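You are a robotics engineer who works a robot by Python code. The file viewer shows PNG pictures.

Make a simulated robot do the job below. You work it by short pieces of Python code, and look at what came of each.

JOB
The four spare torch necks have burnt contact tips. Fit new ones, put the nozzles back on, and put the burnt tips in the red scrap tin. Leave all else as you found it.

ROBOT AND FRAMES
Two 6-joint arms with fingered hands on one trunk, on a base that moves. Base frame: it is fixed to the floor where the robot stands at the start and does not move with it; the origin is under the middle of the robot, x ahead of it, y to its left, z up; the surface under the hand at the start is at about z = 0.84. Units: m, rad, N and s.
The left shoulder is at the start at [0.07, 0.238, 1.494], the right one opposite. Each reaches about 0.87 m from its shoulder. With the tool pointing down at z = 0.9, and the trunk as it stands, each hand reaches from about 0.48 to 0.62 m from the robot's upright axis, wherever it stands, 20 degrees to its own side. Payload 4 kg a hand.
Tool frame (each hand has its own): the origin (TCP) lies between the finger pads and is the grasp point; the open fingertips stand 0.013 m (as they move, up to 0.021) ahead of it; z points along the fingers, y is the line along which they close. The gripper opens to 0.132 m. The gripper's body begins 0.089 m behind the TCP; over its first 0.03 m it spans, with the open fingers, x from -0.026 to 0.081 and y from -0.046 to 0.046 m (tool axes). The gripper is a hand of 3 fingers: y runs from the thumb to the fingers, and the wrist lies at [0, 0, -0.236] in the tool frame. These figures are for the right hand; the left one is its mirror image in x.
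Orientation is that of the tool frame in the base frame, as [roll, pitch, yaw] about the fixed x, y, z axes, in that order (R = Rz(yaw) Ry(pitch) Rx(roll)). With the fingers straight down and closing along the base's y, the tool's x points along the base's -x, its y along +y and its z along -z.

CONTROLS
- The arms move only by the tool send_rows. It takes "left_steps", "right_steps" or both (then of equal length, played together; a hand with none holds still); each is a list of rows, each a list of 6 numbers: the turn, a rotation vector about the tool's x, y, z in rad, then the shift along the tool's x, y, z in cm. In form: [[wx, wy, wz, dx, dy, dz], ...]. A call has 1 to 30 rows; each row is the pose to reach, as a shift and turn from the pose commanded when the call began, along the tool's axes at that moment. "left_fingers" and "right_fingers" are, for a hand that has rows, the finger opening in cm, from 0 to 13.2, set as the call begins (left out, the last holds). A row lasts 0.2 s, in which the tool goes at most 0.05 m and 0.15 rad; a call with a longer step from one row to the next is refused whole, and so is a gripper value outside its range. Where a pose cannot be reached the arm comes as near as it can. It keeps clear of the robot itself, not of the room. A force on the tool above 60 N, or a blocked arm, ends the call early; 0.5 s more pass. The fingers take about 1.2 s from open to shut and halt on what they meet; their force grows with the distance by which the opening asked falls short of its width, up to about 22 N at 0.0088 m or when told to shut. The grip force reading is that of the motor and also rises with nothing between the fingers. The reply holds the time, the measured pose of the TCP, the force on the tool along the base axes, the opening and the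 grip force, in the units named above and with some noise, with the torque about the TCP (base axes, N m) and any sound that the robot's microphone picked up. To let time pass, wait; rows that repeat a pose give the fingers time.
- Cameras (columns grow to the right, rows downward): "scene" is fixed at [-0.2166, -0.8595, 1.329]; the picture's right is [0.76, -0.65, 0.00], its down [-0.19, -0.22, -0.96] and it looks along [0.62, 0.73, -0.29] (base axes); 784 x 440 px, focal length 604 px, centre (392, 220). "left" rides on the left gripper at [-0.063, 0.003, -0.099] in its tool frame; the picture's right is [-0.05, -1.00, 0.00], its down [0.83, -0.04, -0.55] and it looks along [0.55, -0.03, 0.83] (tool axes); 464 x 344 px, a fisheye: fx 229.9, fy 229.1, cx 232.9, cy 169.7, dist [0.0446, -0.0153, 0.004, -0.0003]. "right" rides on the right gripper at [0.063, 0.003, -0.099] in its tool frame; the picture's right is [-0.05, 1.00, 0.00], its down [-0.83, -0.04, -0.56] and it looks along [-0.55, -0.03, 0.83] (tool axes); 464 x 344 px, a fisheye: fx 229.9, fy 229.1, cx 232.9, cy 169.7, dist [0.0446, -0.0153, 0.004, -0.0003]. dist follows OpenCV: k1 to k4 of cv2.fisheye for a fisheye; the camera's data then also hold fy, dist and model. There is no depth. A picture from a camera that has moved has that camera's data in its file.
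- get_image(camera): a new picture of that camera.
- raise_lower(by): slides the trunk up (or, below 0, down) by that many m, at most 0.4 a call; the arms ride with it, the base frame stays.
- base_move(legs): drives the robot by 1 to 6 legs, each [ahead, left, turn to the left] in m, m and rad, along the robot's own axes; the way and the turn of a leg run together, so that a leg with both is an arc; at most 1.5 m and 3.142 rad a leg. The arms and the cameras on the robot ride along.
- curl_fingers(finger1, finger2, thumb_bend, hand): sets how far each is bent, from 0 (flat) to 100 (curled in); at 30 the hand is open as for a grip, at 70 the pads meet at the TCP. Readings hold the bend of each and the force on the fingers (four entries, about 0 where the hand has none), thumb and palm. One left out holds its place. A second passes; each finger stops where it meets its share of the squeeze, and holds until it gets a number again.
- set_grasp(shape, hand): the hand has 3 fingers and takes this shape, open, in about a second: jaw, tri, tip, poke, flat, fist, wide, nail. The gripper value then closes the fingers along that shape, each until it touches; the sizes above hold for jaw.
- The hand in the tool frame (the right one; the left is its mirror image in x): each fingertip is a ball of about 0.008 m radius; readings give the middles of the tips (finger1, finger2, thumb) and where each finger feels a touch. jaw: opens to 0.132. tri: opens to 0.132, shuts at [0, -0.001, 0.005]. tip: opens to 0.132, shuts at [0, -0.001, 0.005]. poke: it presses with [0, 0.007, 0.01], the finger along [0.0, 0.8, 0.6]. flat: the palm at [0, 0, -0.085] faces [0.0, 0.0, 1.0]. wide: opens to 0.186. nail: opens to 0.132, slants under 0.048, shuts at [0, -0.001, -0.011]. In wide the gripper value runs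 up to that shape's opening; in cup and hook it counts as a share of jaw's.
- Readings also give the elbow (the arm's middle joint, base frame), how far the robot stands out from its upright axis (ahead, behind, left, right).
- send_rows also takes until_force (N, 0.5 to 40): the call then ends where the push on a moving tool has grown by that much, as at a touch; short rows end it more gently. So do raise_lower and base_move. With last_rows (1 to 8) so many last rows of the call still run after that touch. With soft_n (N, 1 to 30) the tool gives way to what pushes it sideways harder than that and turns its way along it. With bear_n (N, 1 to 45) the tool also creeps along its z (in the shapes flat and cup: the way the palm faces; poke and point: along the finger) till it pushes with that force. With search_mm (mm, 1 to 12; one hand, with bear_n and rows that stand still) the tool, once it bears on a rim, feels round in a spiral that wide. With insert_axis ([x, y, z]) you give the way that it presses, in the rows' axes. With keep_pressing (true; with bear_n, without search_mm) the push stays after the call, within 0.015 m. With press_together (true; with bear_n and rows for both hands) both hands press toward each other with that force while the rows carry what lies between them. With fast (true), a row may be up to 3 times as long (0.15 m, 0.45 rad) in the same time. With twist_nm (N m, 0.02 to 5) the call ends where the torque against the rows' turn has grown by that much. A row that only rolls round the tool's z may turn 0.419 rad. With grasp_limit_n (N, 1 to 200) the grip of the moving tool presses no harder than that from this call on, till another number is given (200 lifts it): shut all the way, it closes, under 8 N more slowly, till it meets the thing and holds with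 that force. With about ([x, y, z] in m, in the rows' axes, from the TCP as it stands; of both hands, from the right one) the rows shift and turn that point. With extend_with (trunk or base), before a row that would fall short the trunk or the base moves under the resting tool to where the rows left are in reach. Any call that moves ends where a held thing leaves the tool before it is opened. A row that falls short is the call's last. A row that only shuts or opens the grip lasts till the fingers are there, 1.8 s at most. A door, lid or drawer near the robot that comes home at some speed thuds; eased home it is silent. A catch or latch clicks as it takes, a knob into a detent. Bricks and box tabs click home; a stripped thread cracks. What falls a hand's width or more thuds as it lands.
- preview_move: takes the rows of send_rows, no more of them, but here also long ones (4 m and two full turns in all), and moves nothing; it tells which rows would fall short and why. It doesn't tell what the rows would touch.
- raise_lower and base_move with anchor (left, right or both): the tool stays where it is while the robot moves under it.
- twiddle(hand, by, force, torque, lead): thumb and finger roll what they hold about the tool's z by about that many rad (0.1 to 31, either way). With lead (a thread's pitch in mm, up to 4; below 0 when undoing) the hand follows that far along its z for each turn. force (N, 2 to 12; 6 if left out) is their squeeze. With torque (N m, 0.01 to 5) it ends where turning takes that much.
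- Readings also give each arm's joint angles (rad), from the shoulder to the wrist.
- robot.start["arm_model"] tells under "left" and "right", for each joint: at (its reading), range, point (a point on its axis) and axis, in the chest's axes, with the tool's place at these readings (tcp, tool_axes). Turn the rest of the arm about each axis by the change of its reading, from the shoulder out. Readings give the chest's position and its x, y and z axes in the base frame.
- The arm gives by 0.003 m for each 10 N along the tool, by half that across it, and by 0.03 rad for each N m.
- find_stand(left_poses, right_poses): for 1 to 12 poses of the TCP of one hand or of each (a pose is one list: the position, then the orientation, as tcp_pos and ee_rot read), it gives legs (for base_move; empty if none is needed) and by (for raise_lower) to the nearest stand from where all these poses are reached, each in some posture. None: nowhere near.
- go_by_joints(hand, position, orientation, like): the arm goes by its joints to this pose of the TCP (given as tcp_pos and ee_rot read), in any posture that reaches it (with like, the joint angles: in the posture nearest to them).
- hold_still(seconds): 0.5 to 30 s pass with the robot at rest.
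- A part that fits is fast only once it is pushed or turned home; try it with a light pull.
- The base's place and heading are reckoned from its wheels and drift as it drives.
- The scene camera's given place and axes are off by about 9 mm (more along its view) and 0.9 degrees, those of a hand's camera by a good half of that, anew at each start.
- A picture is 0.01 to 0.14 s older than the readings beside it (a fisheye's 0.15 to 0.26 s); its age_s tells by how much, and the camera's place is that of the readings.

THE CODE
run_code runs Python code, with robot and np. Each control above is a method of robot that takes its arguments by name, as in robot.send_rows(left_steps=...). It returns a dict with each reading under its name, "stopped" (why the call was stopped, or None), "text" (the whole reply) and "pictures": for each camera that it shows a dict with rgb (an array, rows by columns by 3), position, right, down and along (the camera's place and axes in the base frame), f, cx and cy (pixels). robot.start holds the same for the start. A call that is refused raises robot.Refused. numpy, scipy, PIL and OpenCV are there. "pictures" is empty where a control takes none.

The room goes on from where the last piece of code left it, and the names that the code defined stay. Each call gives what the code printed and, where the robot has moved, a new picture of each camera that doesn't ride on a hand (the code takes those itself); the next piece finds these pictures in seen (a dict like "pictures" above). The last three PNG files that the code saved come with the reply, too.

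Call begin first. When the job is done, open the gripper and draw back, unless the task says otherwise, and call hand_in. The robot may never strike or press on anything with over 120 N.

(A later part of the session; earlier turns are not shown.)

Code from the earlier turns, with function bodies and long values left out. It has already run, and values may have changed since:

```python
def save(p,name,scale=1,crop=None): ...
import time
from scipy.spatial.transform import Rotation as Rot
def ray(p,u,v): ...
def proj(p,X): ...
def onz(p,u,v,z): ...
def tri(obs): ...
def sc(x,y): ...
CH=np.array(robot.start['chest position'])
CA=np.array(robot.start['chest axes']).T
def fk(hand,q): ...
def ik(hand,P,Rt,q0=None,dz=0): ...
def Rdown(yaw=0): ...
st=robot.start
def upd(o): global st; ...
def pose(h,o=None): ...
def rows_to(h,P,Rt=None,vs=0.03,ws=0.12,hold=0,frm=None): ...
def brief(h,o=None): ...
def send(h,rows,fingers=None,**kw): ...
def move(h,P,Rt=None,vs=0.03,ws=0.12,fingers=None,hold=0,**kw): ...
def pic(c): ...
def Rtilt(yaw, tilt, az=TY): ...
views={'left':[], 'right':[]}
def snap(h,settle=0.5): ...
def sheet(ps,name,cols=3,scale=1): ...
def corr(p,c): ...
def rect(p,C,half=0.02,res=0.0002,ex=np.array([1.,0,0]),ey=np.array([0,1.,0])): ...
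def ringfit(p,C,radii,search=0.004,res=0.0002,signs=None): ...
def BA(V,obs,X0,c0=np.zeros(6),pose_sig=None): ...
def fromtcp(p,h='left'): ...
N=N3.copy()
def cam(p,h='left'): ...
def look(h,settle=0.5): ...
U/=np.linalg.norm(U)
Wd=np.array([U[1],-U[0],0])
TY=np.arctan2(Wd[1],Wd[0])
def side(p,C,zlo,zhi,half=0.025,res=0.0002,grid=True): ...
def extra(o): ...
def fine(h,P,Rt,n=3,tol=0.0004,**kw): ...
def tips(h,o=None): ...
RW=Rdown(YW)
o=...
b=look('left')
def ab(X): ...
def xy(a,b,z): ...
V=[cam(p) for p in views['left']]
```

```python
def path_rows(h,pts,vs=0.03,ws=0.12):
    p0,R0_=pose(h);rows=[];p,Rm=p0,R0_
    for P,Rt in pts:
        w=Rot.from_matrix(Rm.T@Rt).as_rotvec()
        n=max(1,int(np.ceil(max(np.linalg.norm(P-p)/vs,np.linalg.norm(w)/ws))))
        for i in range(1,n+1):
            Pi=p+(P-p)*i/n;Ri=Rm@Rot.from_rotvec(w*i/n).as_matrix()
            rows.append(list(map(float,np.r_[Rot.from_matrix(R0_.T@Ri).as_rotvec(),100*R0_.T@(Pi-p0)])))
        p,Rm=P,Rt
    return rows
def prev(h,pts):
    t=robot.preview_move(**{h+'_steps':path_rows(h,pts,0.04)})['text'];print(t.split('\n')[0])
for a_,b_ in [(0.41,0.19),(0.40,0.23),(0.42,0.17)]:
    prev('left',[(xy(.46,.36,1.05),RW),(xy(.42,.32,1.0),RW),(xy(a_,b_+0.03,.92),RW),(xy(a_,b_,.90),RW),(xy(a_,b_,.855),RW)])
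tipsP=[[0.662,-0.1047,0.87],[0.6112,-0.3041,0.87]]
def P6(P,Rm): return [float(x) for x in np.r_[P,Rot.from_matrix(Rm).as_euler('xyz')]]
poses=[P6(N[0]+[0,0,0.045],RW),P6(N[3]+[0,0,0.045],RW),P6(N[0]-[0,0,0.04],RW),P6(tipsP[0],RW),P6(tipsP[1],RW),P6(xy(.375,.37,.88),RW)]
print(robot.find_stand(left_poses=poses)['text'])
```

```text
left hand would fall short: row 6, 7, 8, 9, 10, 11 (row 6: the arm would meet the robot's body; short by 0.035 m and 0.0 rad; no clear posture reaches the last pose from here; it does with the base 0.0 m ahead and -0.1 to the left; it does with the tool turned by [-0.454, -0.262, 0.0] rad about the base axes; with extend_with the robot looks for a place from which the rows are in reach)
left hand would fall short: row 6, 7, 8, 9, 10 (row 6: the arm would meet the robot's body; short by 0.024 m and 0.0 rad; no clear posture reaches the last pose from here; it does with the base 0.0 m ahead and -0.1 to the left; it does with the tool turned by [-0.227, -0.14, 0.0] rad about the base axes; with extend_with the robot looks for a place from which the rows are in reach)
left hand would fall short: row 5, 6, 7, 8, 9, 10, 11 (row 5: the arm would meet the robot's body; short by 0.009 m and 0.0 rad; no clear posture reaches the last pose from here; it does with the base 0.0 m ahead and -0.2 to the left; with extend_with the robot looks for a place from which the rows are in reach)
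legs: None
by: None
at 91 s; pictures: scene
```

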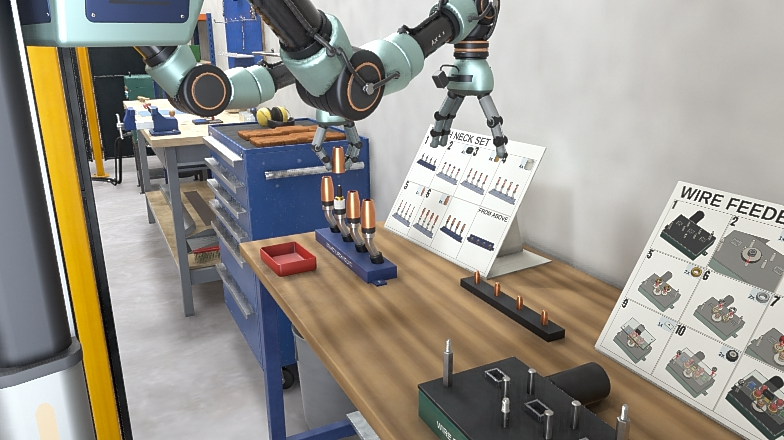

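```python
def reach(h,P,Rt):
    p,Rm=pose(h);row=list(map(float,np.r_[Rot.from_matrix(Rm.T@Rt).as_rotvec(),100*Rm.T@(np.array(P)-p)]))
    t=robot.preview_move(**{h+'_steps':[row]})['text']
    return 'every row is in reach' in t,t
t0=time.time()
xs=np.arange(0.30,0.72,0.05)
for z in [0.86,1.05]:
    print('z',z,xs)
    for y in np.arange(0.1,0.75,0.07):
        print('%5.2f'%y,' '.join('  o ' if (ik('left',[x,y,z],RW)[1]<1e-3 and reach('left',[x,y,z],RW)[0]) else '  . ' for x in xs))
        if time.time()-t0>100: break
print(time.time()-t0)
```

```text
z 0.86 [0.3  0.35 0.4  0.45 0.5  0.55 0.6  0.65 0.7 ]
 0.10   .    .    .    .    .    o    .    .    . 
 0.17   .    .    .    o    o    o    .    .    . 
 0.24   o    o    o    o    o    o    .    .    . 
 0.31   o    o    o    o    o    o    .    .    . 
 0.38   o    o    o    o    o    o    .    .    . 
 0.45   o    o    o    o    o    .    .    .    . 
 0.52   o    o    o    o    .    .    .    .    . 
 0.59   o    o    o    .    .    .    .    .    . 
 0.66   o    .    .    .    .    .    .    .    . 
 0.73   .    .    .    .    .    .    .    .    . 
z 1.05 [0.3  0.35 0.4  0.45 0.5  0.55 0.6  0.65 0.7 ]
 0.10   .    .    .    .    .    .    o    o    . 
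 0.17   .    .    .    .    .    o    o    o    . 
 0.24   .    .    .    o    o    o    o    o    . 
 0.31   o    o    o    o    o    o    o    o    . 
 0.38   o    o    o    o    o    o    o    o    . 
 0.45   .    o    o    o    o    o    o    .    . 
 0.52   .    o    o    o    o    o    o    .    . 
 0.59   .    o    o    o    o    o    .    .    . 
 0.66   .    o    o    o    o    .    .    .    . 
 0.73   o    o    o    .    .    .    .    .    . 
27.936034679412842
at 91 s; pictures: scene
```

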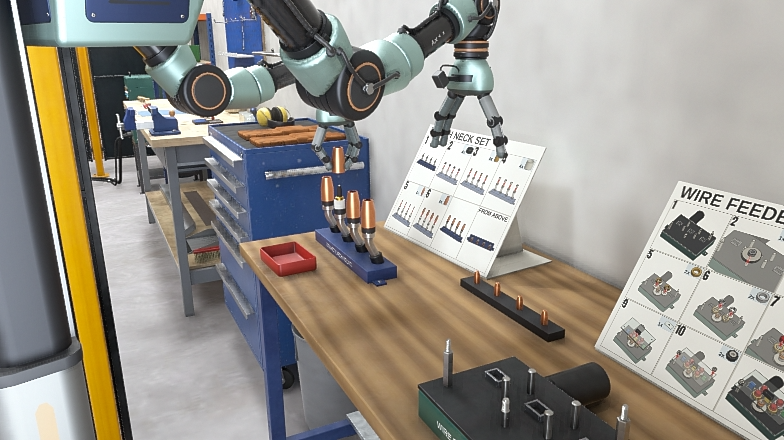

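```python
prev('right',[(np.array([0.58,-0.25,1.13]),Rdown(1.5))])
move('right',[0.56,-0.28,1.12],Rdown(1.5),ws=0.14);a=look('right')
move('right',[0.52,-0.34,1.11],Rdown(3.0),ws=0.14);b=look('right');brief('right')
sheet([a,b],'v.png',2,1.5)
```

```text
right hand would fall short: row 5, 6, 7, 8, 9, 10, 11, 12, 13 (row 5: joint 5 at its end (1 is at the shoulder); short by 0.01 m and 0.122 rad; no clear posture reaches the last pose from here; it does with the base 0.141 m ahead and 0.141 to the left; it does with the tool turned by [-0.192, -0.175, 0.0] rad about the base axes; with extend_with the robot looks for a place from which the rows are in reach)
  >> right hand out of reach, approached as far as the arm can: row 3 (row 3: joint 5 at its end (1 is at the shoulder); short by 0.015 m and 0.14 rad)
  >> right hand out of reach, approached as far as the arm can: row 1 (row 1: joint 5 at its end (1 is at the shoulder); short by 0.006 m and 0.07 rad)
right t 94.7 pos [ 0.5908 -0.1685  1.1368] rot [-3.141, 0.001, -2.799] F [-0.1, -0.4, -0.1] T [0.02, -0.01, 0.0] w 0.132 gf 0.0 q [0.67, -0.166, 0.0, 1.349, -0.147, -2.018, -1.873]
at 95 s; pictures: scene, v.png
```

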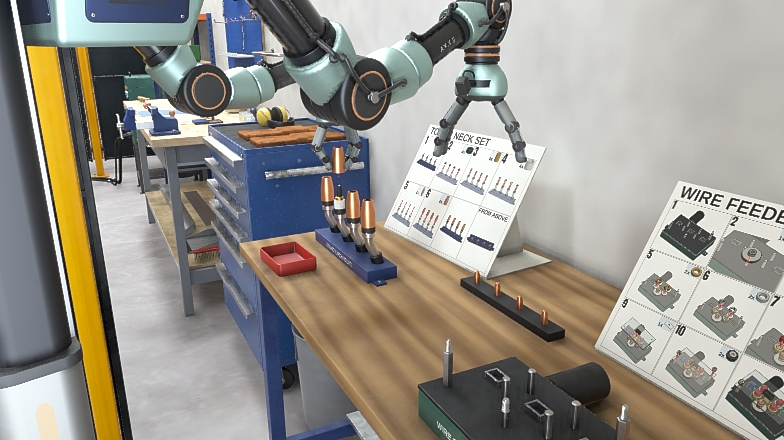

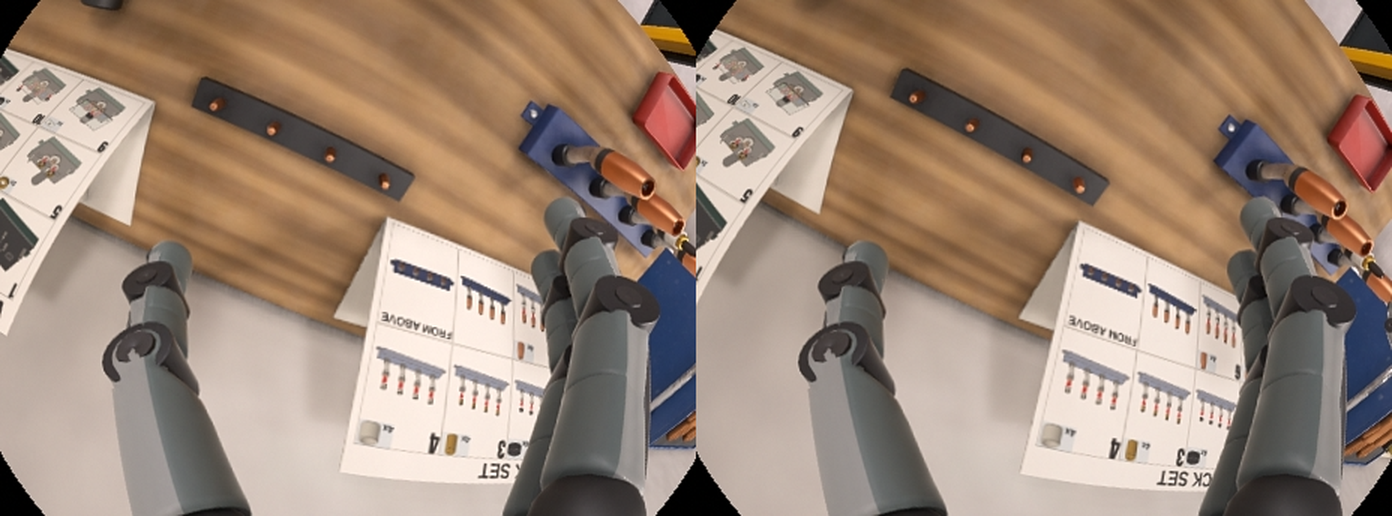

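```python
pts=[(np.array([0.58,-0.20,1.07]),Rdown(0)),(np.array([0.48,-0.34,1.06]),Rdown(-1.4))]
prev('right',pts)
def go(h,pts,vs=0.03,ws=0.12,fingers=None,**kw):
    rows=path_rows(h,pts,vs,ws)
    t=robot.preview_move(**{h+'_steps':rows})['text']
    if 'every row is in reach' not in t: raise RuntimeError(t)
    return send(h,rows,fingers,**kw)
go('right',pts);a=look('right')
go('right',[(np.array([0.36,-0.42,1.06]),Rdown(-2.9))]);b=look('right');brief('right')
sheet([a,b],'v.png',2,1.5)
```

```text
every row is in reach
right t 102.5 pos [ 0.3598 -0.4202  1.0594] rot [-3.138, 0.0, 0.241] F [0.4, 0.4, 0.0] T [0.03, 0.0, -0.02] w 0.132 gf 0.1 q [-0.264, 1.002, 0.0, 2.004, 0.951, -1.55, 1.691]
at 103 s; pictures: scene, v.png
```

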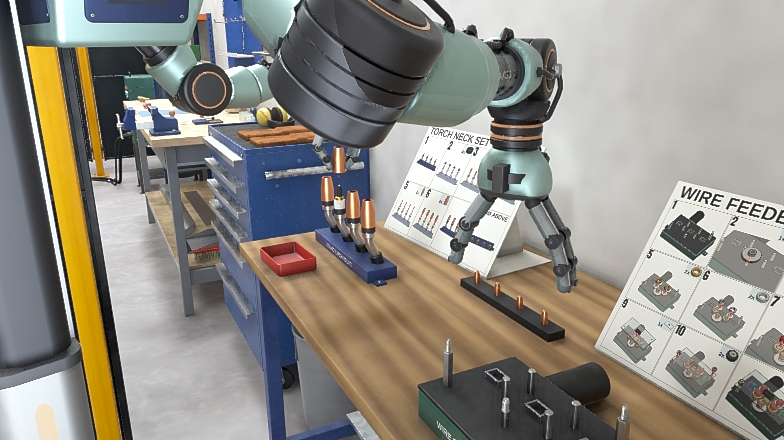

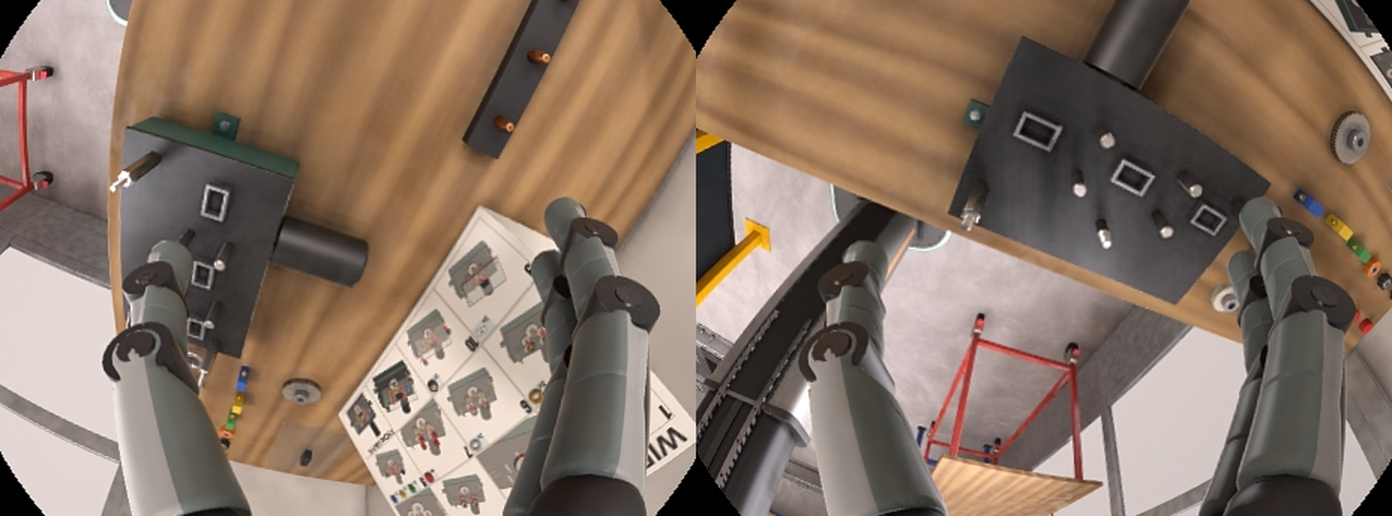

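```python
print(onz(b,(980-696)/1.5,325/1.5,0),onz(b,(1073-696)/1.5,355/1.5,0),'fence',onz(b,(757-696)/1.5,237/1.5,0))
for P,yw in [([0.15,-0.62,1.06],-4.2),([0.12,-0.66,1.06],-4.4),([0.15,-0.62,1.06],-3.9)]:
    print(ik('right',P,Rdown(yw),st['right_joint angles']));prev('right',[(np.array([0.3,-0.55,1.06]),Rdown(-3.4)),(np.array(P),Rdown(yw))])
```

```text
[-0.8033 -0.3187  0.    ] [-0.931  -0.8103  0.    ] fence [-0.5135  0.8751  0.    ]
(array([-0.9959,  1.5705,  0.    ,  1.1807,  2.1487, -1.0218,  1.9501]), np.float64(0.09472535848638784))
right hand would fall short: row 2, 3, 4, 5, 6, 7, 8, 9, 10, 11, 12 (row 2: the arm can't take that pose from this posture; short by 0.007 m and 0.017 rad; no clear posture reaches the last pose from here; it does with the base -0.2 m ahead and 0.0 to the left; with extend_with the robot looks for a place from which the rows are in reach)
(array([-1.1519,  1.5456,  0.    ,  0.9486,  2.5106, -1.0399,  1.7384]), np.float64(0.08659212571011887))
right hand would fall short: row 2, 3, 4, 5, 6, 7, 8, 9, 10, 11, 12, 13, 14 (row 2: the arm can't take that pose from this posture; short by 0.007 m and 0.017 rad; no clear posture reaches the last pose from here; it does with the base -0.3 m ahead and 0.0 to the left; with extend_with the robot looks for a place from which the rows are in reach)
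(array([-0.9962,  1.5707,  0.    ,  1.1806,  2.1494, -1.0216,  1.6496]), np.float64(0.09472028362621218))
right hand would fall short: row 2, 3, 4, 5, 6, 7, 8, 9, 10 (row 2: the arm can't take that pose from this posture; short by 0.007 m and 0.017 rad; no clear posture reaches the last pose from here; it does with the base -0.2 m ahead and 0.0 to the left; with extend_with the robot looks for a place from which the rows are in reach)
at 103 s; pictures: scene
```

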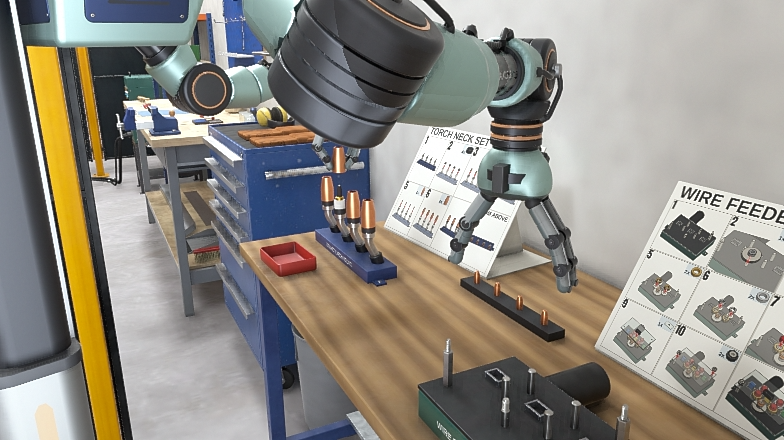

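```python
go('right',[(np.array([0.33,-0.36,1.05]),Rdown(-1.5))]);
go('right',[(np.array([0.28,-0.33,1.04]),Rtilt(-0.26,-0.25))]);a=look('right');brief('right')
save(a,'v.png',2.5)
```

```text
right t 108.5 pos [ 0.2802 -0.3289  1.0401] rot [-3.132, -0.245, 2.879] F [-0.7, 0.1, 0.0] T [0.01, 0.02, 0.0] w 0.132 gf 0.0 q [-0.265, 0.618, 0.0, 2.126, 0.744, -1.972, -0.953]
at 108 s; pictures: scene, v.png
```

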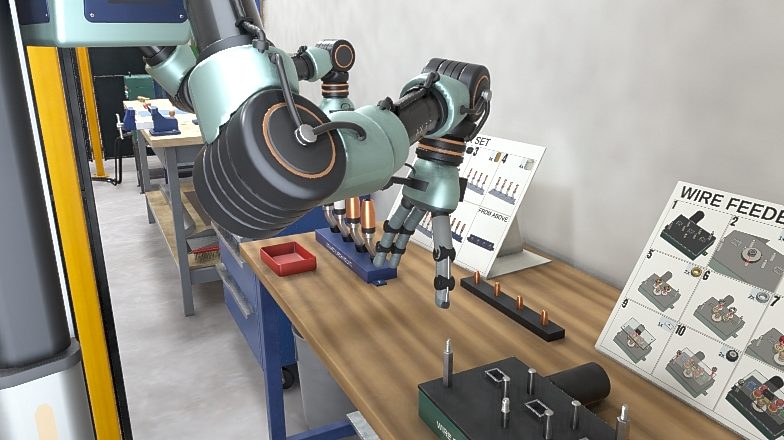

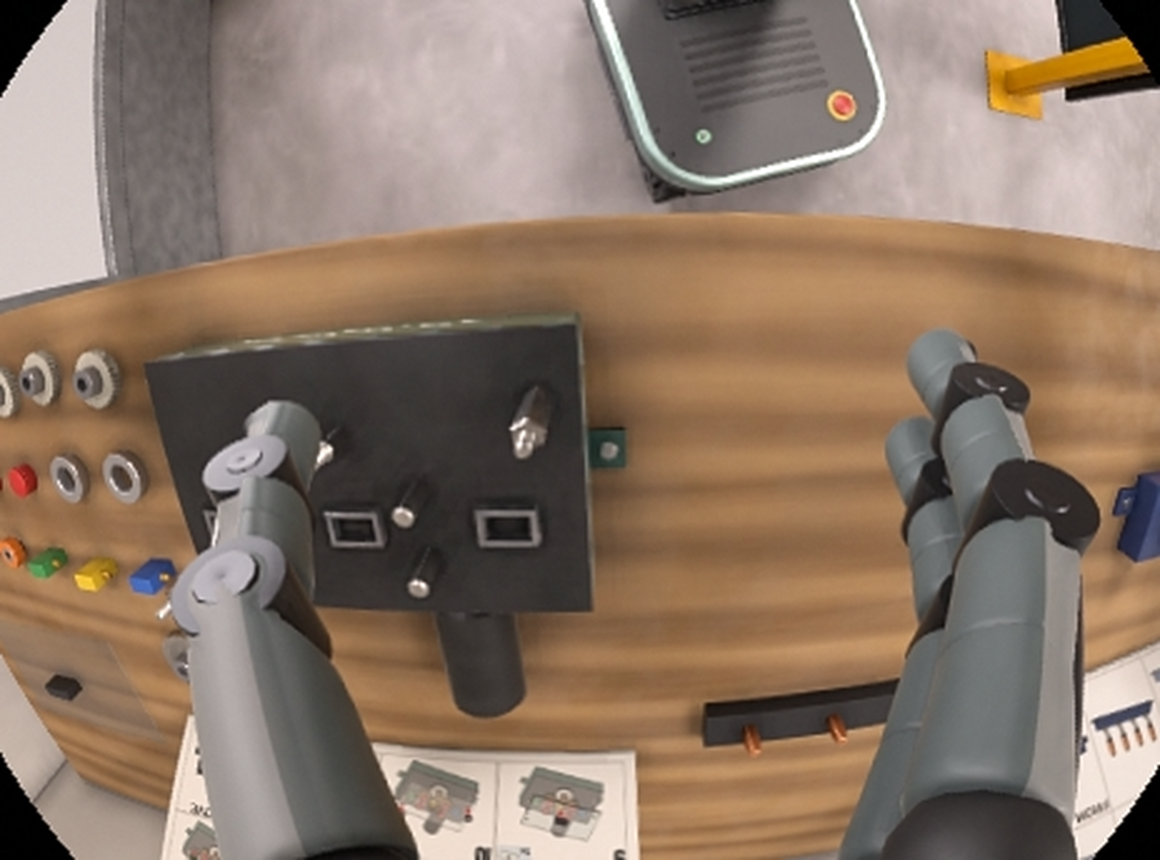

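```python
q=[0.75,0.05,0,1.9,0,-1.0,-1.5];p_,R_=fk('right',q);p_=CA@p_+CH;R_=CA@R_;print(p_,R_[:,2])
go('right',[(np.array([0.42,-0.30,1.12]),Rtilt(0,0.3,0)),(np.array([0.58,-0.27,1.3]),Rtilt(0,0.9,0))]);brief('right')
go('right',[(p_,R_)]);brief('right');print(st['right_elbow'],st['stands out'])
```

```text
[ 0.7209 -0.2572  1.5634] [ 0.9964 -0.0311  0.0796]
right t 112.0 pos [ 0.5832 -0.2705  1.3017] rot [3.131, 0.896, 3.135] F [0.9, 0.1, -0.4] T [-0.04, -0.01, -0.01] w 0.132 gf 0.0 q [0.316, 0.241, 0.0, 2.248, 0.206, -1.649, -1.415]
right t 114.7 pos [ 0.7188 -0.2584  1.5628] rot [0.362, 1.483, 0.326] F [0.2, -0.2, -0.3] T [0.01, 0.03, 0.03] w 0.132 gf 0.1 q [0.74, 0.052, 0.0, 1.929, -0.005, -1.016, -1.499]
[0.3109, -0.2529, 1.2766] [0.737, 0.235, 0.294, 0.345]
at 115 s; pictures: scene
```

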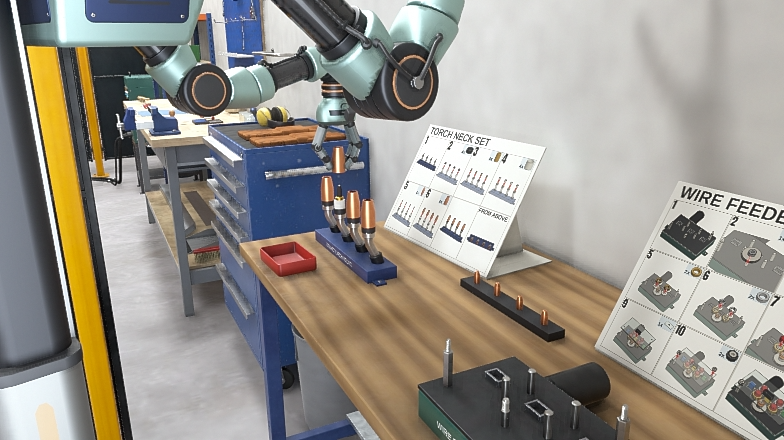

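```python
o=upd(robot.base_move(legs=[[0,0,-0.33]]));extra(o);print(o['robot x, y, heading'],o['chest position']);brief('left')
for k in [0,3]:
    for z in [0.97,1.06]: print(k,z,reach('left',[*N[k][:2],z],RW)[0])
for a_,b_ in [(0.41,0.21),(0.40,0.23),(0.39,0.24)]:
    prev('left',[(xy(.52,.23,1.055),RW),(xy(.44,.26,1.05),RW),(xy(a_,b_+0.02,.98),RW),(xy(a_,b_,.92),RW),(xy(a_,b_,.855),RW)])
b=look('left');save(b,'v.png',2)
```

```text
[-0.0008, -0.001, -0.328] [0.0051, 0.0004, 1.4924]
left t 116.3 pos [0.6384 0.0431 1.0555] rot [3.141, -0.004, 0.984] F [0.0, 0.3, -1.3] T [-0.03, -0.01, 0.02] w 0.022 gf 22.4 q [0.585, 0.014, 0.0, 1.243, 0.009, -1.82, -0.264]
0 0.97 True
0 1.06 True
3 0.97 True
3 1.06 True
every row is in reach
every row is in reach
every row is in reach
at 117 s; pictures: scene, v.png
```

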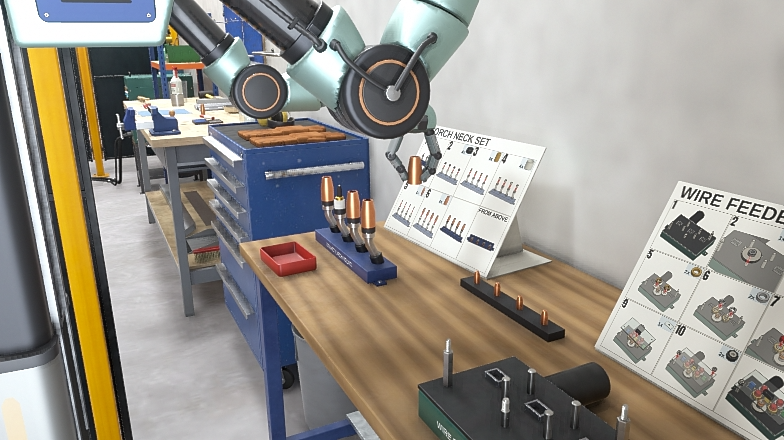

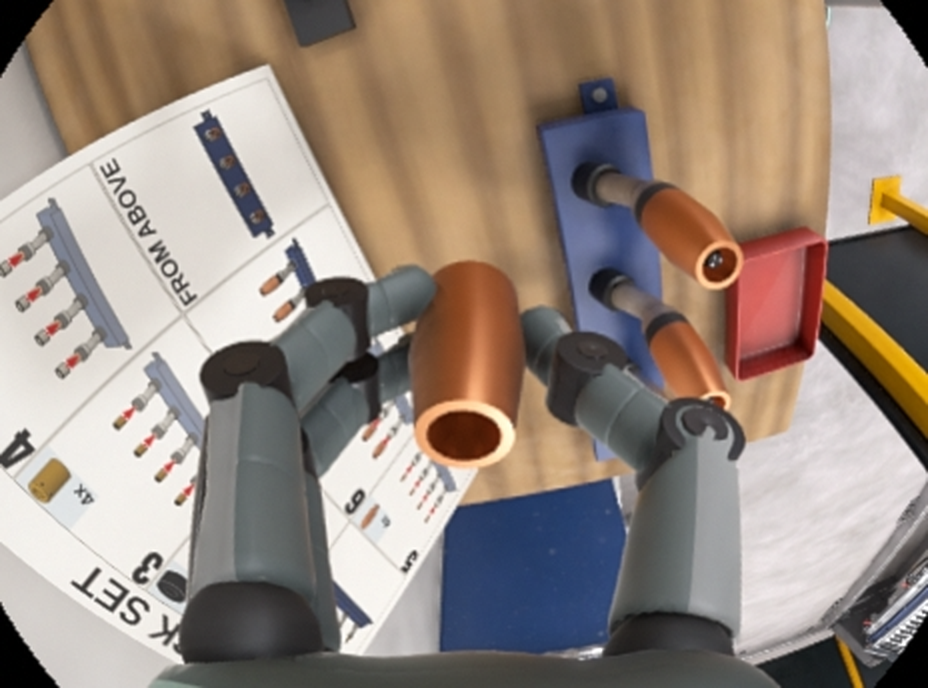

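```python
PARK=xy(.40,.22,0)
go('left',[(xy(.50,.24,1.055),RW),(xy(.415,.26,1.055),RW),(xy(.40,.235,.98),RW),(xy(.40,.22,.92),RW),(xy(.40,.22,.88),RW)],vs=0.025)
fine('left',PARK+[0,0,0.875],RW,n=1);brief('left')
o=send('left',[[0,0,0,0,0,0.1*(i+1)] for i in range(25)],until_force=2.5);brief('left')
o=upd(robot.hold_still(seconds=0.6));print(o['left_mean force'])
b=look('left');save(b,'v.png',2)
```

```text
left t 122.2 pos [0.4434 0.1087 0.8744] rot [-3.141, 0.001, 1.316] F [0.3, -0.4, -1.0] T [-0.01, -0.01, -0.03] w 0.022 gf 22.0 q [-0.093, 0.028, 0.0, 1.564, 0.03, -1.47, 0.073]
STOPPED: stopped in row 19 (left hand): the force on the tool changed by as much as was asked; the commanded pose now lies on the row's line, as far along as the tool got
  >> stopped in row 19 (left hand): the force on the tool changed by as much as was asked; the commanded pose now lies on the row's line, as far along as the tool got
left t 126.5 pos [0.4446 0.1106 0.8577] rot [-3.141, 0.001, 1.316] F [0.0, -0.3, -0.9] T [-0.01, 0.0, 0.04] w 0.0223 gf 21.9 q [-0.079, 0.026, 0.0, 1.499, 0.028, -1.417, 0.072]
[0.11, -0.12, 0.16]
at 128 s; pictures: scene, v.png
```

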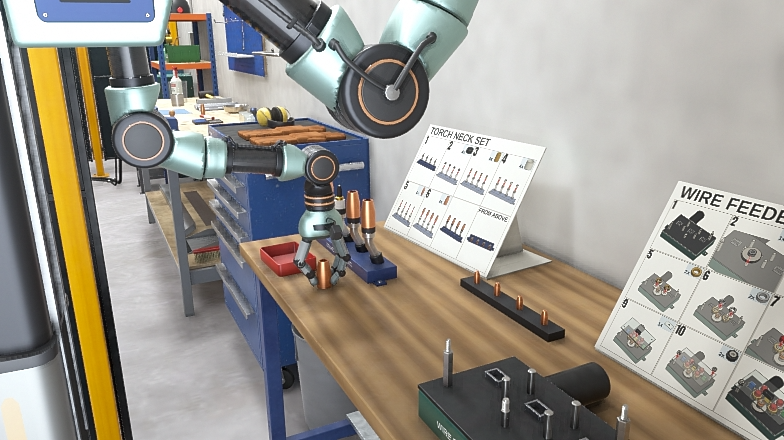

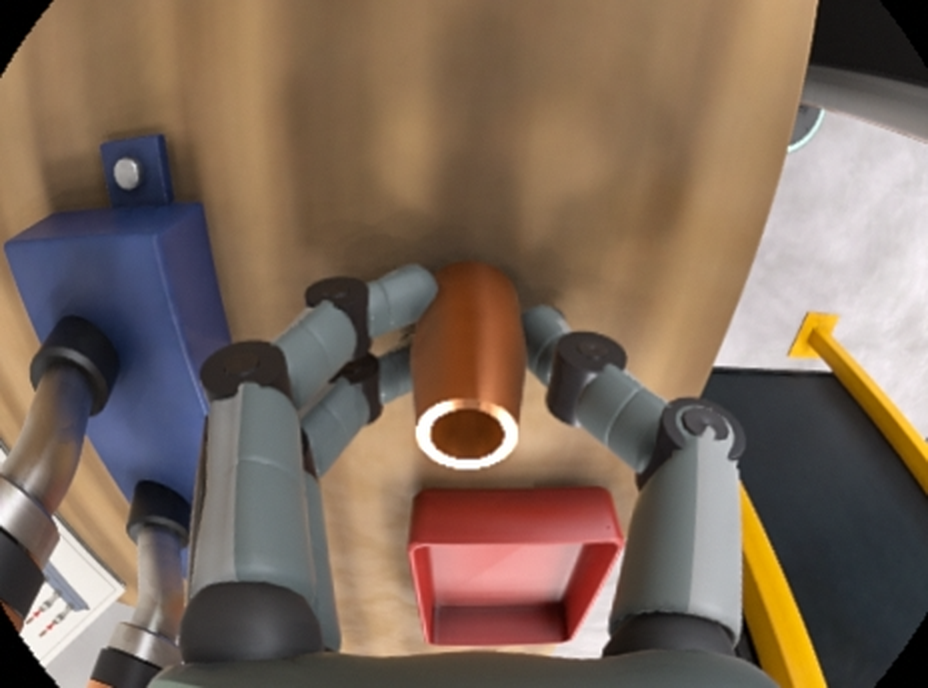

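```python
PARKPOSE=pose('left')
send('left',[[0]*6]*5,fingers=4.8);brief('left')
a=look('left')
go('left',[(xy(.40,.22,.92),RW),(xy(.40,.235,.98),RW),(xy(.415,.28,1.05),RW)],vs=0.02)
go('left',[(xy(.47,.386,1.05),Rtilt(-np.pi+TY,0.3))])
go('left',[(xy(.465,.386,1.0),Rtilt(-np.pi+TY,0.8))],fingers=9)
P2=look('left');sheet([a,P2],'v.png',2,1.5)
sheet([side(P2,N[k],0.92,1.02,res=0.00013) for k in [0,1,2]],'l.png',3)
```

```text
left t 129.5 pos [0.4441 0.1102 0.8578] rot [-3.141, 0.001, 1.306] F [0.5, -0.4, 0.7] T [0.0, 0.02, 0.0] w 0.0479 gf 0.1 q [-0.079, 0.024, 0.0, 1.499, 0.026, -1.419, 0.063]
at 139 s; pictures: scene, v.png, l.png
```

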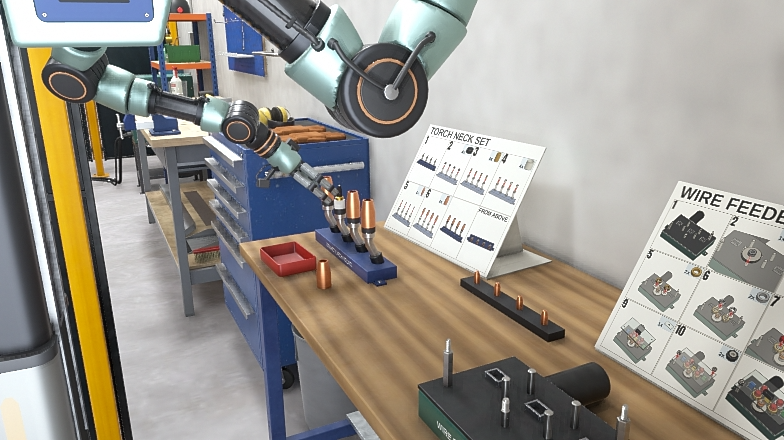

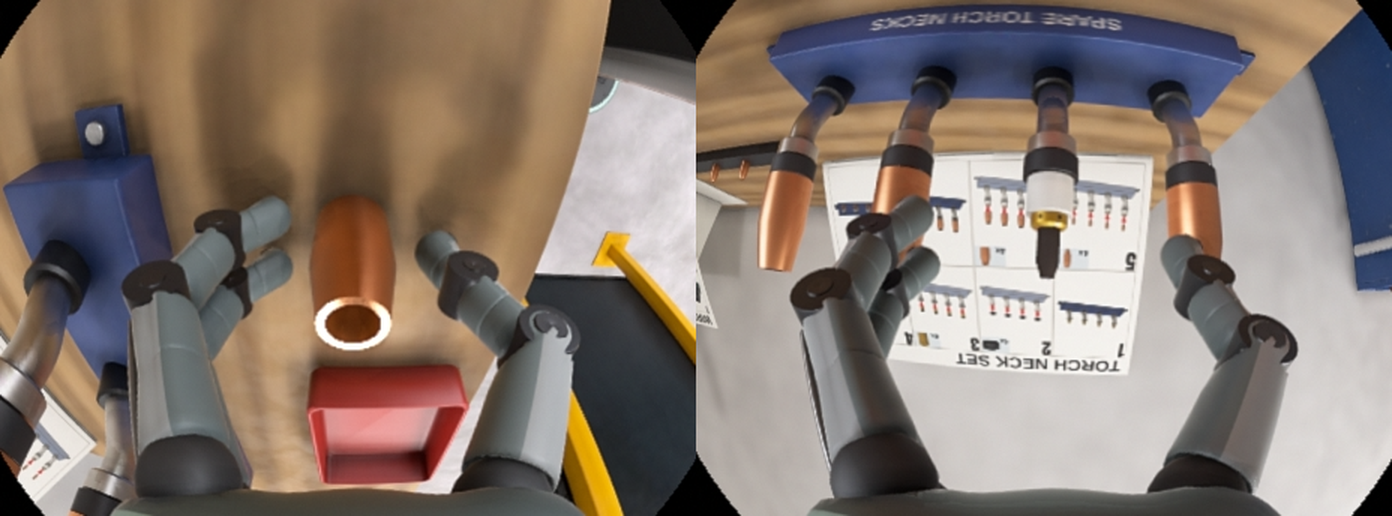

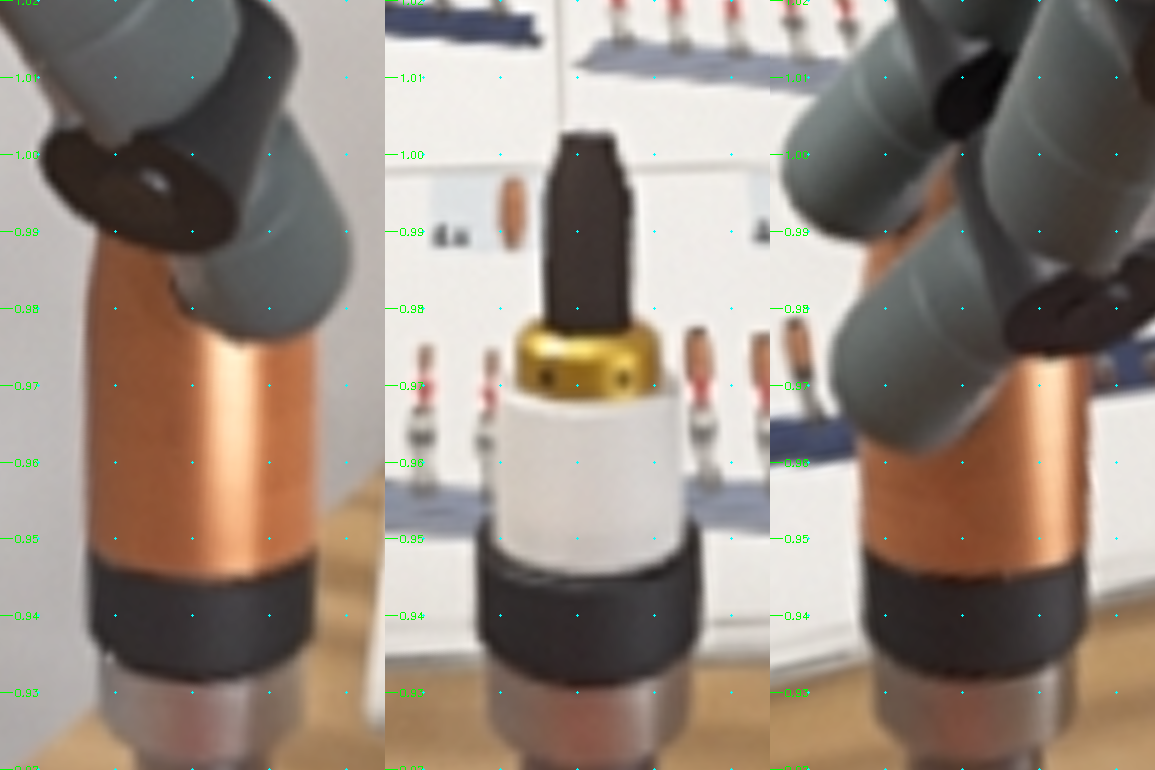

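```python
go('left',[(xy(.47,.386,1.05),Rtilt(-np.pi+TY,0.3))])
go('left',[(np.array([*N[1][:2],1.045]),RW)]);
o=upd(robot.set_grasp(shape='tip',hand='left'));send('left',[[0]*6]*5,fingers=4.0)
def rims(p,ks):
    out={}
    for k in ks:
        uv=proj(p,N[k])
        if 12<uv[0]<452 and 14<uv[1]<330:
            C,s=ringfit(p,N[k],[0.0078,0.0108],signs=[1,0]);out[k]=C;print(k,'d(a,b) mm',1000*ab(C-N[k]),round(s,2))
    return out
a=look('left');brief('left');rims(a,[0,2,3])
go('left',[(np.array([*N[1][:2],1.045]),Rdown(TY))]);b=look('left');rims(b,[0,2,3])
go('left',[(np.array([*N[1][:2],1.045]),RW)])
go('left',[(np.array([*N[1][:2],1.045]),Rdown(TY-np.pi))]);c=look('left');rims(c,[0,2,3])
sheet([a,b,c],'v.png',3)
sheet([side(p,N[1],0.94,1.02,half=0.02,res=0.00013) for p in (a,b,c)],'l.png',3)
```

```text
left t 148.0 pos [0.591  0.2451 1.0459] rot [3.135, -0.006, 1.311] F [0.0, 0.7, -0.2] T [0.03, -0.04, -0.01] w 0.0391 gf 0.1 q [0.23, 0.552, 0.0, 1.571, 0.543, -1.794, 0.068]
0 d(a,b) mm [ 2.2304 -1.7903] 1.43
2 d(a,b) mm [ 1.6301 -2.2589] 1.47
0 d(a,b) mm [ 1.4569 -1.9943] 1.56
2 d(a,b) mm [ 0.4793 -1.4249] 1.66
3 d(a,b) mm [-0.0753 -1.6746] 1.42
0 d(a,b) mm [ 1.1615 -1.6586] 1.4
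2 d(a,b) mm [ 1.0298 -2.7275] 1.03
3 d(a,b) mm [ 0.643  -2.8296] 0.97
at 159 s; pictures: scene, v.png, l.png
```

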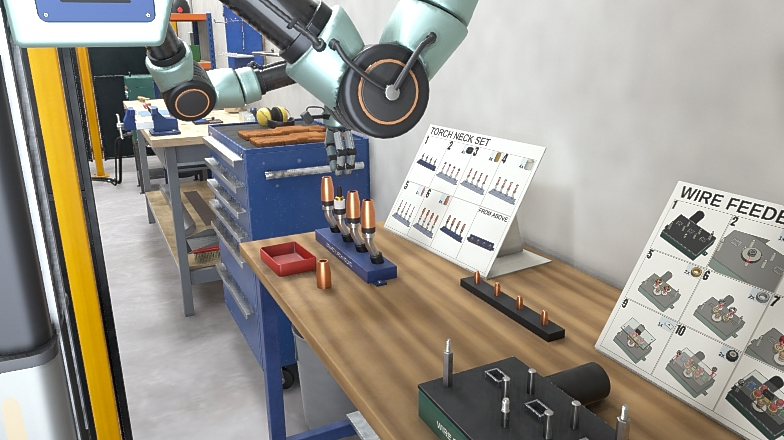

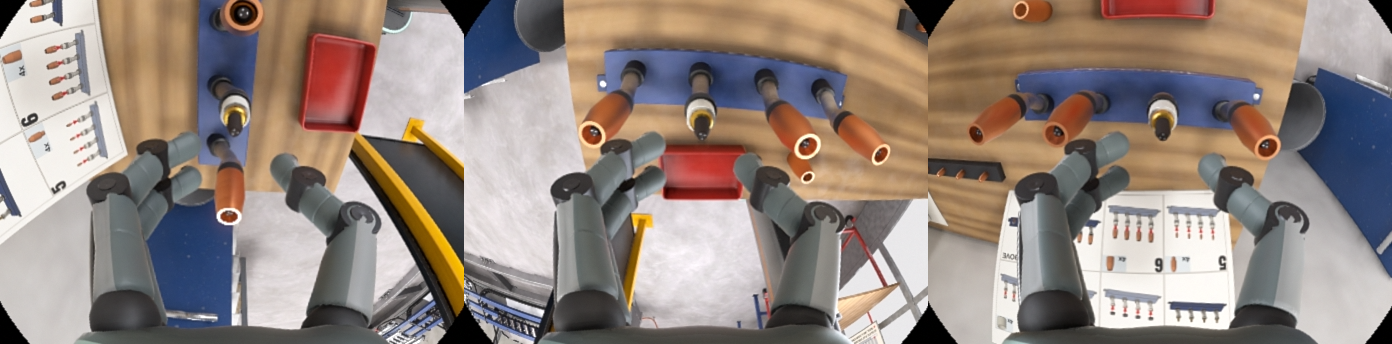

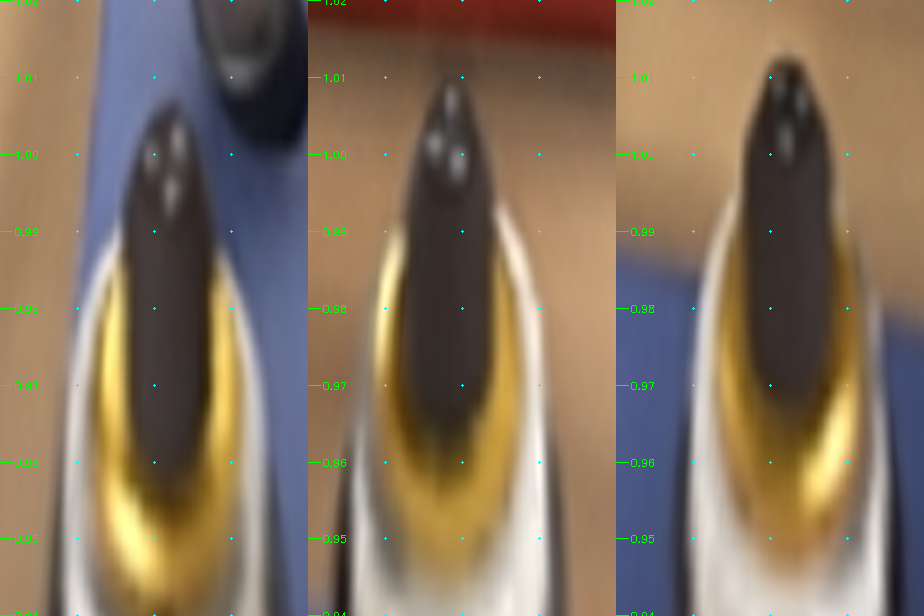

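```python
D=xy(0.0014,-0.002,0)
go('left',[(np.array([*(N[1]+D)[:2],1.03]),RW)],fingers=2.6)
G=np.array([*(N[1]+D)[:2],0.9945])-0.001*RW[:,1]
print(fine('left',G+[0,0,0.02],RW))
move('left',G,RW,vs=0.005,until_force=3);print(fine('left',G,RW));brief('left')
a=look('left')
o=send('left',[[0]*6]*6,fingers=0,grasp_limit_n=8);brief('left');tips('left');print(o['left_mean force'])
b=look('left');sheet([a['rgb'][80:280,130:330],b['rgb'][80:280,130:330]],'v.png',2,3)
```

```text
(np.float64(0.00104853353987689), np.float64(0.0014513764167398307))
(np.float64(0.0014067758411214564), np.float64(0.0063044530516390505))
left t 167.1 pos [0.5895 0.2408 0.9934] rot [-3.139, 0.004, 1.317] F [0.0, 0.4, -0.2] T [0.01, 0.0, -0.03] w 0.0261 gf 0.0 q [0.223, 0.483, 0.0, 1.44, 0.478, -1.679, 0.014]
left t 169.9 pos [0.5896 0.2414 0.9927] rot [-3.139, 0.004, 1.317] F [-0.6, 0.0, 0.6] T [-0.04, -0.06, 0.0] w 0.0001 gf 8.1 q [0.222, 0.483, 0.0, 1.442, 0.478, -1.679, 0.016]
  tips [[-0.0122, 0.0067, 0.0055], [0.0117, 0.0099, 0.0058], [-0.0009, -0.01, 0.0041]] ff [4.6, 5.4, 0.0, 0.0, 7.7, 0.1] {'left_touch': [[-0.0071, 0.0047, 0.0131], [0.0064, 0.0077, 0.0121], [0.0008, -0.0027, 0.0051]]}
[-0.34, -0.16, 0.05]
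at 170 s; pictures: scene, v.png
```

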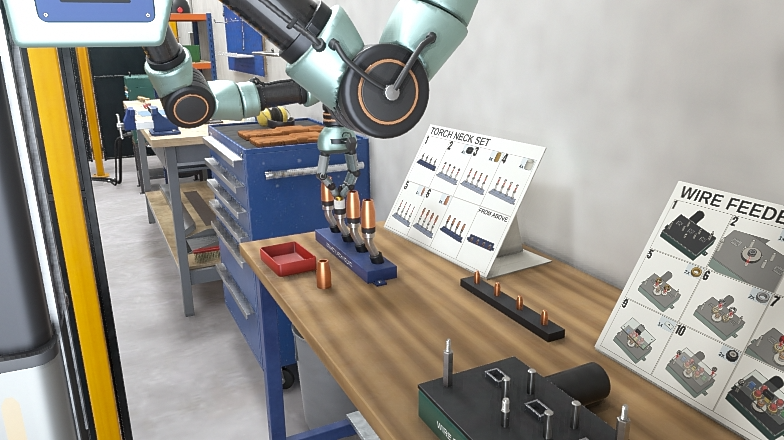

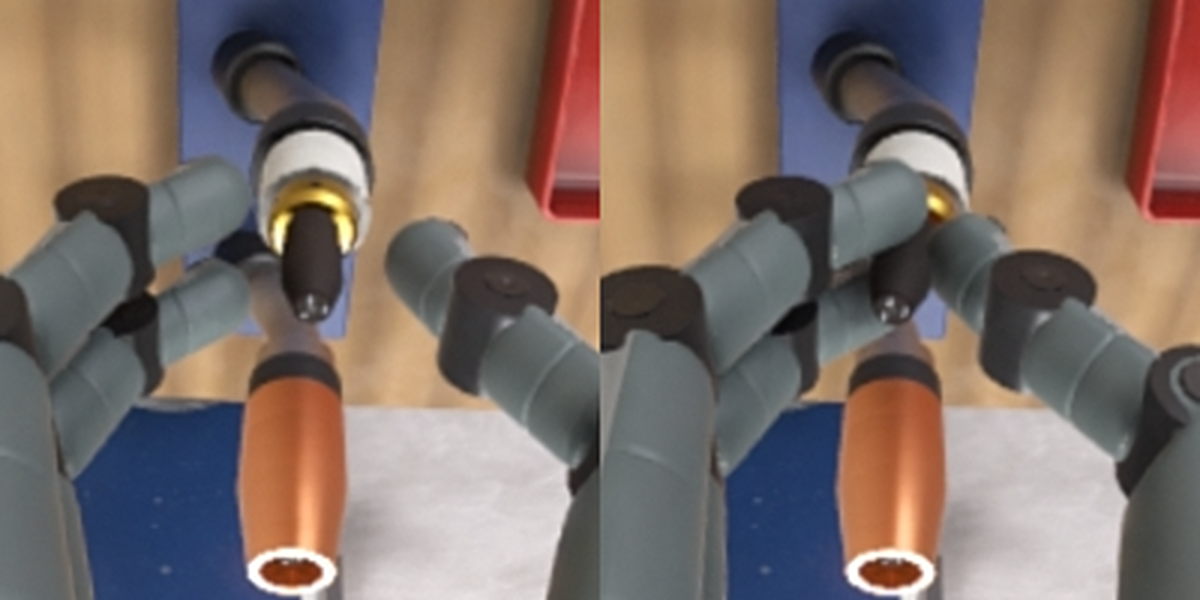

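```python
send('left',[[0]*6]*3,fingers=2.0)
G=np.array([*(N[1]+D)[:2],0.9965])
for i in range(3):
    move('left',G,RW,hold=1);print((pose('left')[0]-G)*1000)
    if np.linalg.norm(pose('left')[0]-G)<0.0007: break
o=send('left',[[0]*6]*6,fingers=0,grasp_limit_n=8);brief('left');tips('left');print(o['left_mean force'])
b=look('left');save(b,'v.png',4,(130,80,330,280))
```

```text
[-1.436   1.1787 -0.2   ]
[ 1.364  -1.3213  2.3   ]
[-0.736   0.8787  0.5   ]
left t 176.2 pos [0.5892 0.2425 0.9967] rot [3.139, 0.002, 1.317] F [-2.1, 0.8, 0.4] T [-0.02, 0.02, 0.05] w 0.0032 gf 8.0 q [0.215, 0.489, 0.0, 1.454, 0.482, -1.676, 0.019]
  tips [[-0.012, 0.0047, 0.0048], [0.0126, 0.0068, 0.004], [0.0, -0.0089, 0.0034]] ff [3.2, 4.2, 0.0, 0.1, 6.5, 0.0] {'left_touch': [[-0.0051, 0.0033, 0.0035], [0.0056, 0.0063, 0.0039], [0.0, -0.0025, 0.0042]]}
[-0.85, 0.44, -0.15]
at 177 s; pictures: scene, v.png
```

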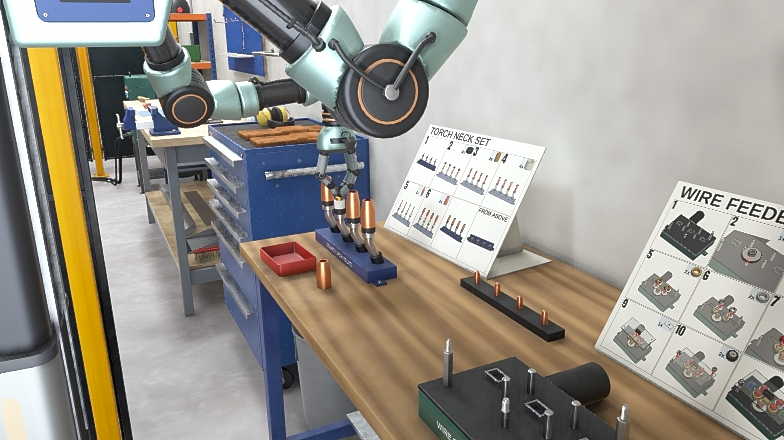

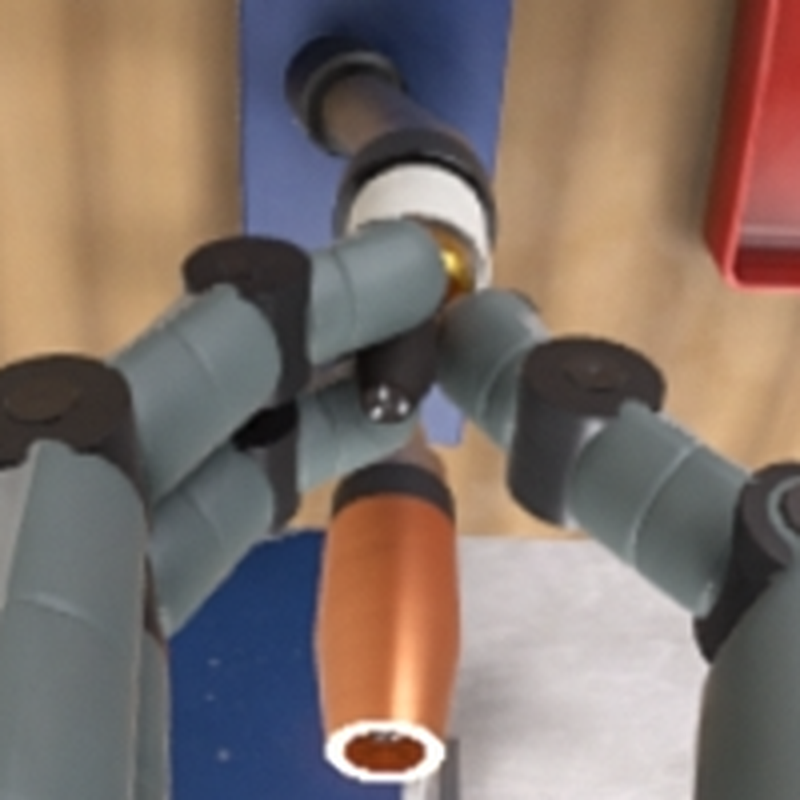

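```python
o=upd(robot.twiddle(hand='left',by=-3.0,force=6,lead=-1.25));extra(o);brief('left');tips('left')
b2=look('left');sheet([b['rgb'][80:280,130:330],b2['rgb'][80:280,130:330]],'v.png',2,3)
```

```text
STOPPED: it has come off its thread and is still held
  >> fingers rolled: -2.618
  >> strokes: 2
  >> stopped: it has come off its thread and is still held
left t 185.2 pos [0.5904 0.2396 1.0007] rot [-3.139, 0.004, -2.35] F [-0.6, -0.4, -0.4] T [0.01, -0.01, -0.01] w 0.0003 gf 5.2 q [0.223, 0.487, 0.0, 1.464, 0.476, -1.693, 2.641]
  tips [[-0.012, 0.0047, 0.0048], [0.0123, 0.0077, 0.0047], [-0.0001, -0.0085, 0.0036]] ff [3.8, 4.0, 0.0, 0.0, 4.0, 0.0] {'left_touch': [[-0.0057, 0.0054, 0.0038], [0.006, 0.0061, 0.0048], [0.0007, -0.0019, 0.0041]]}
at 186 s; pictures: scene, v.png
```

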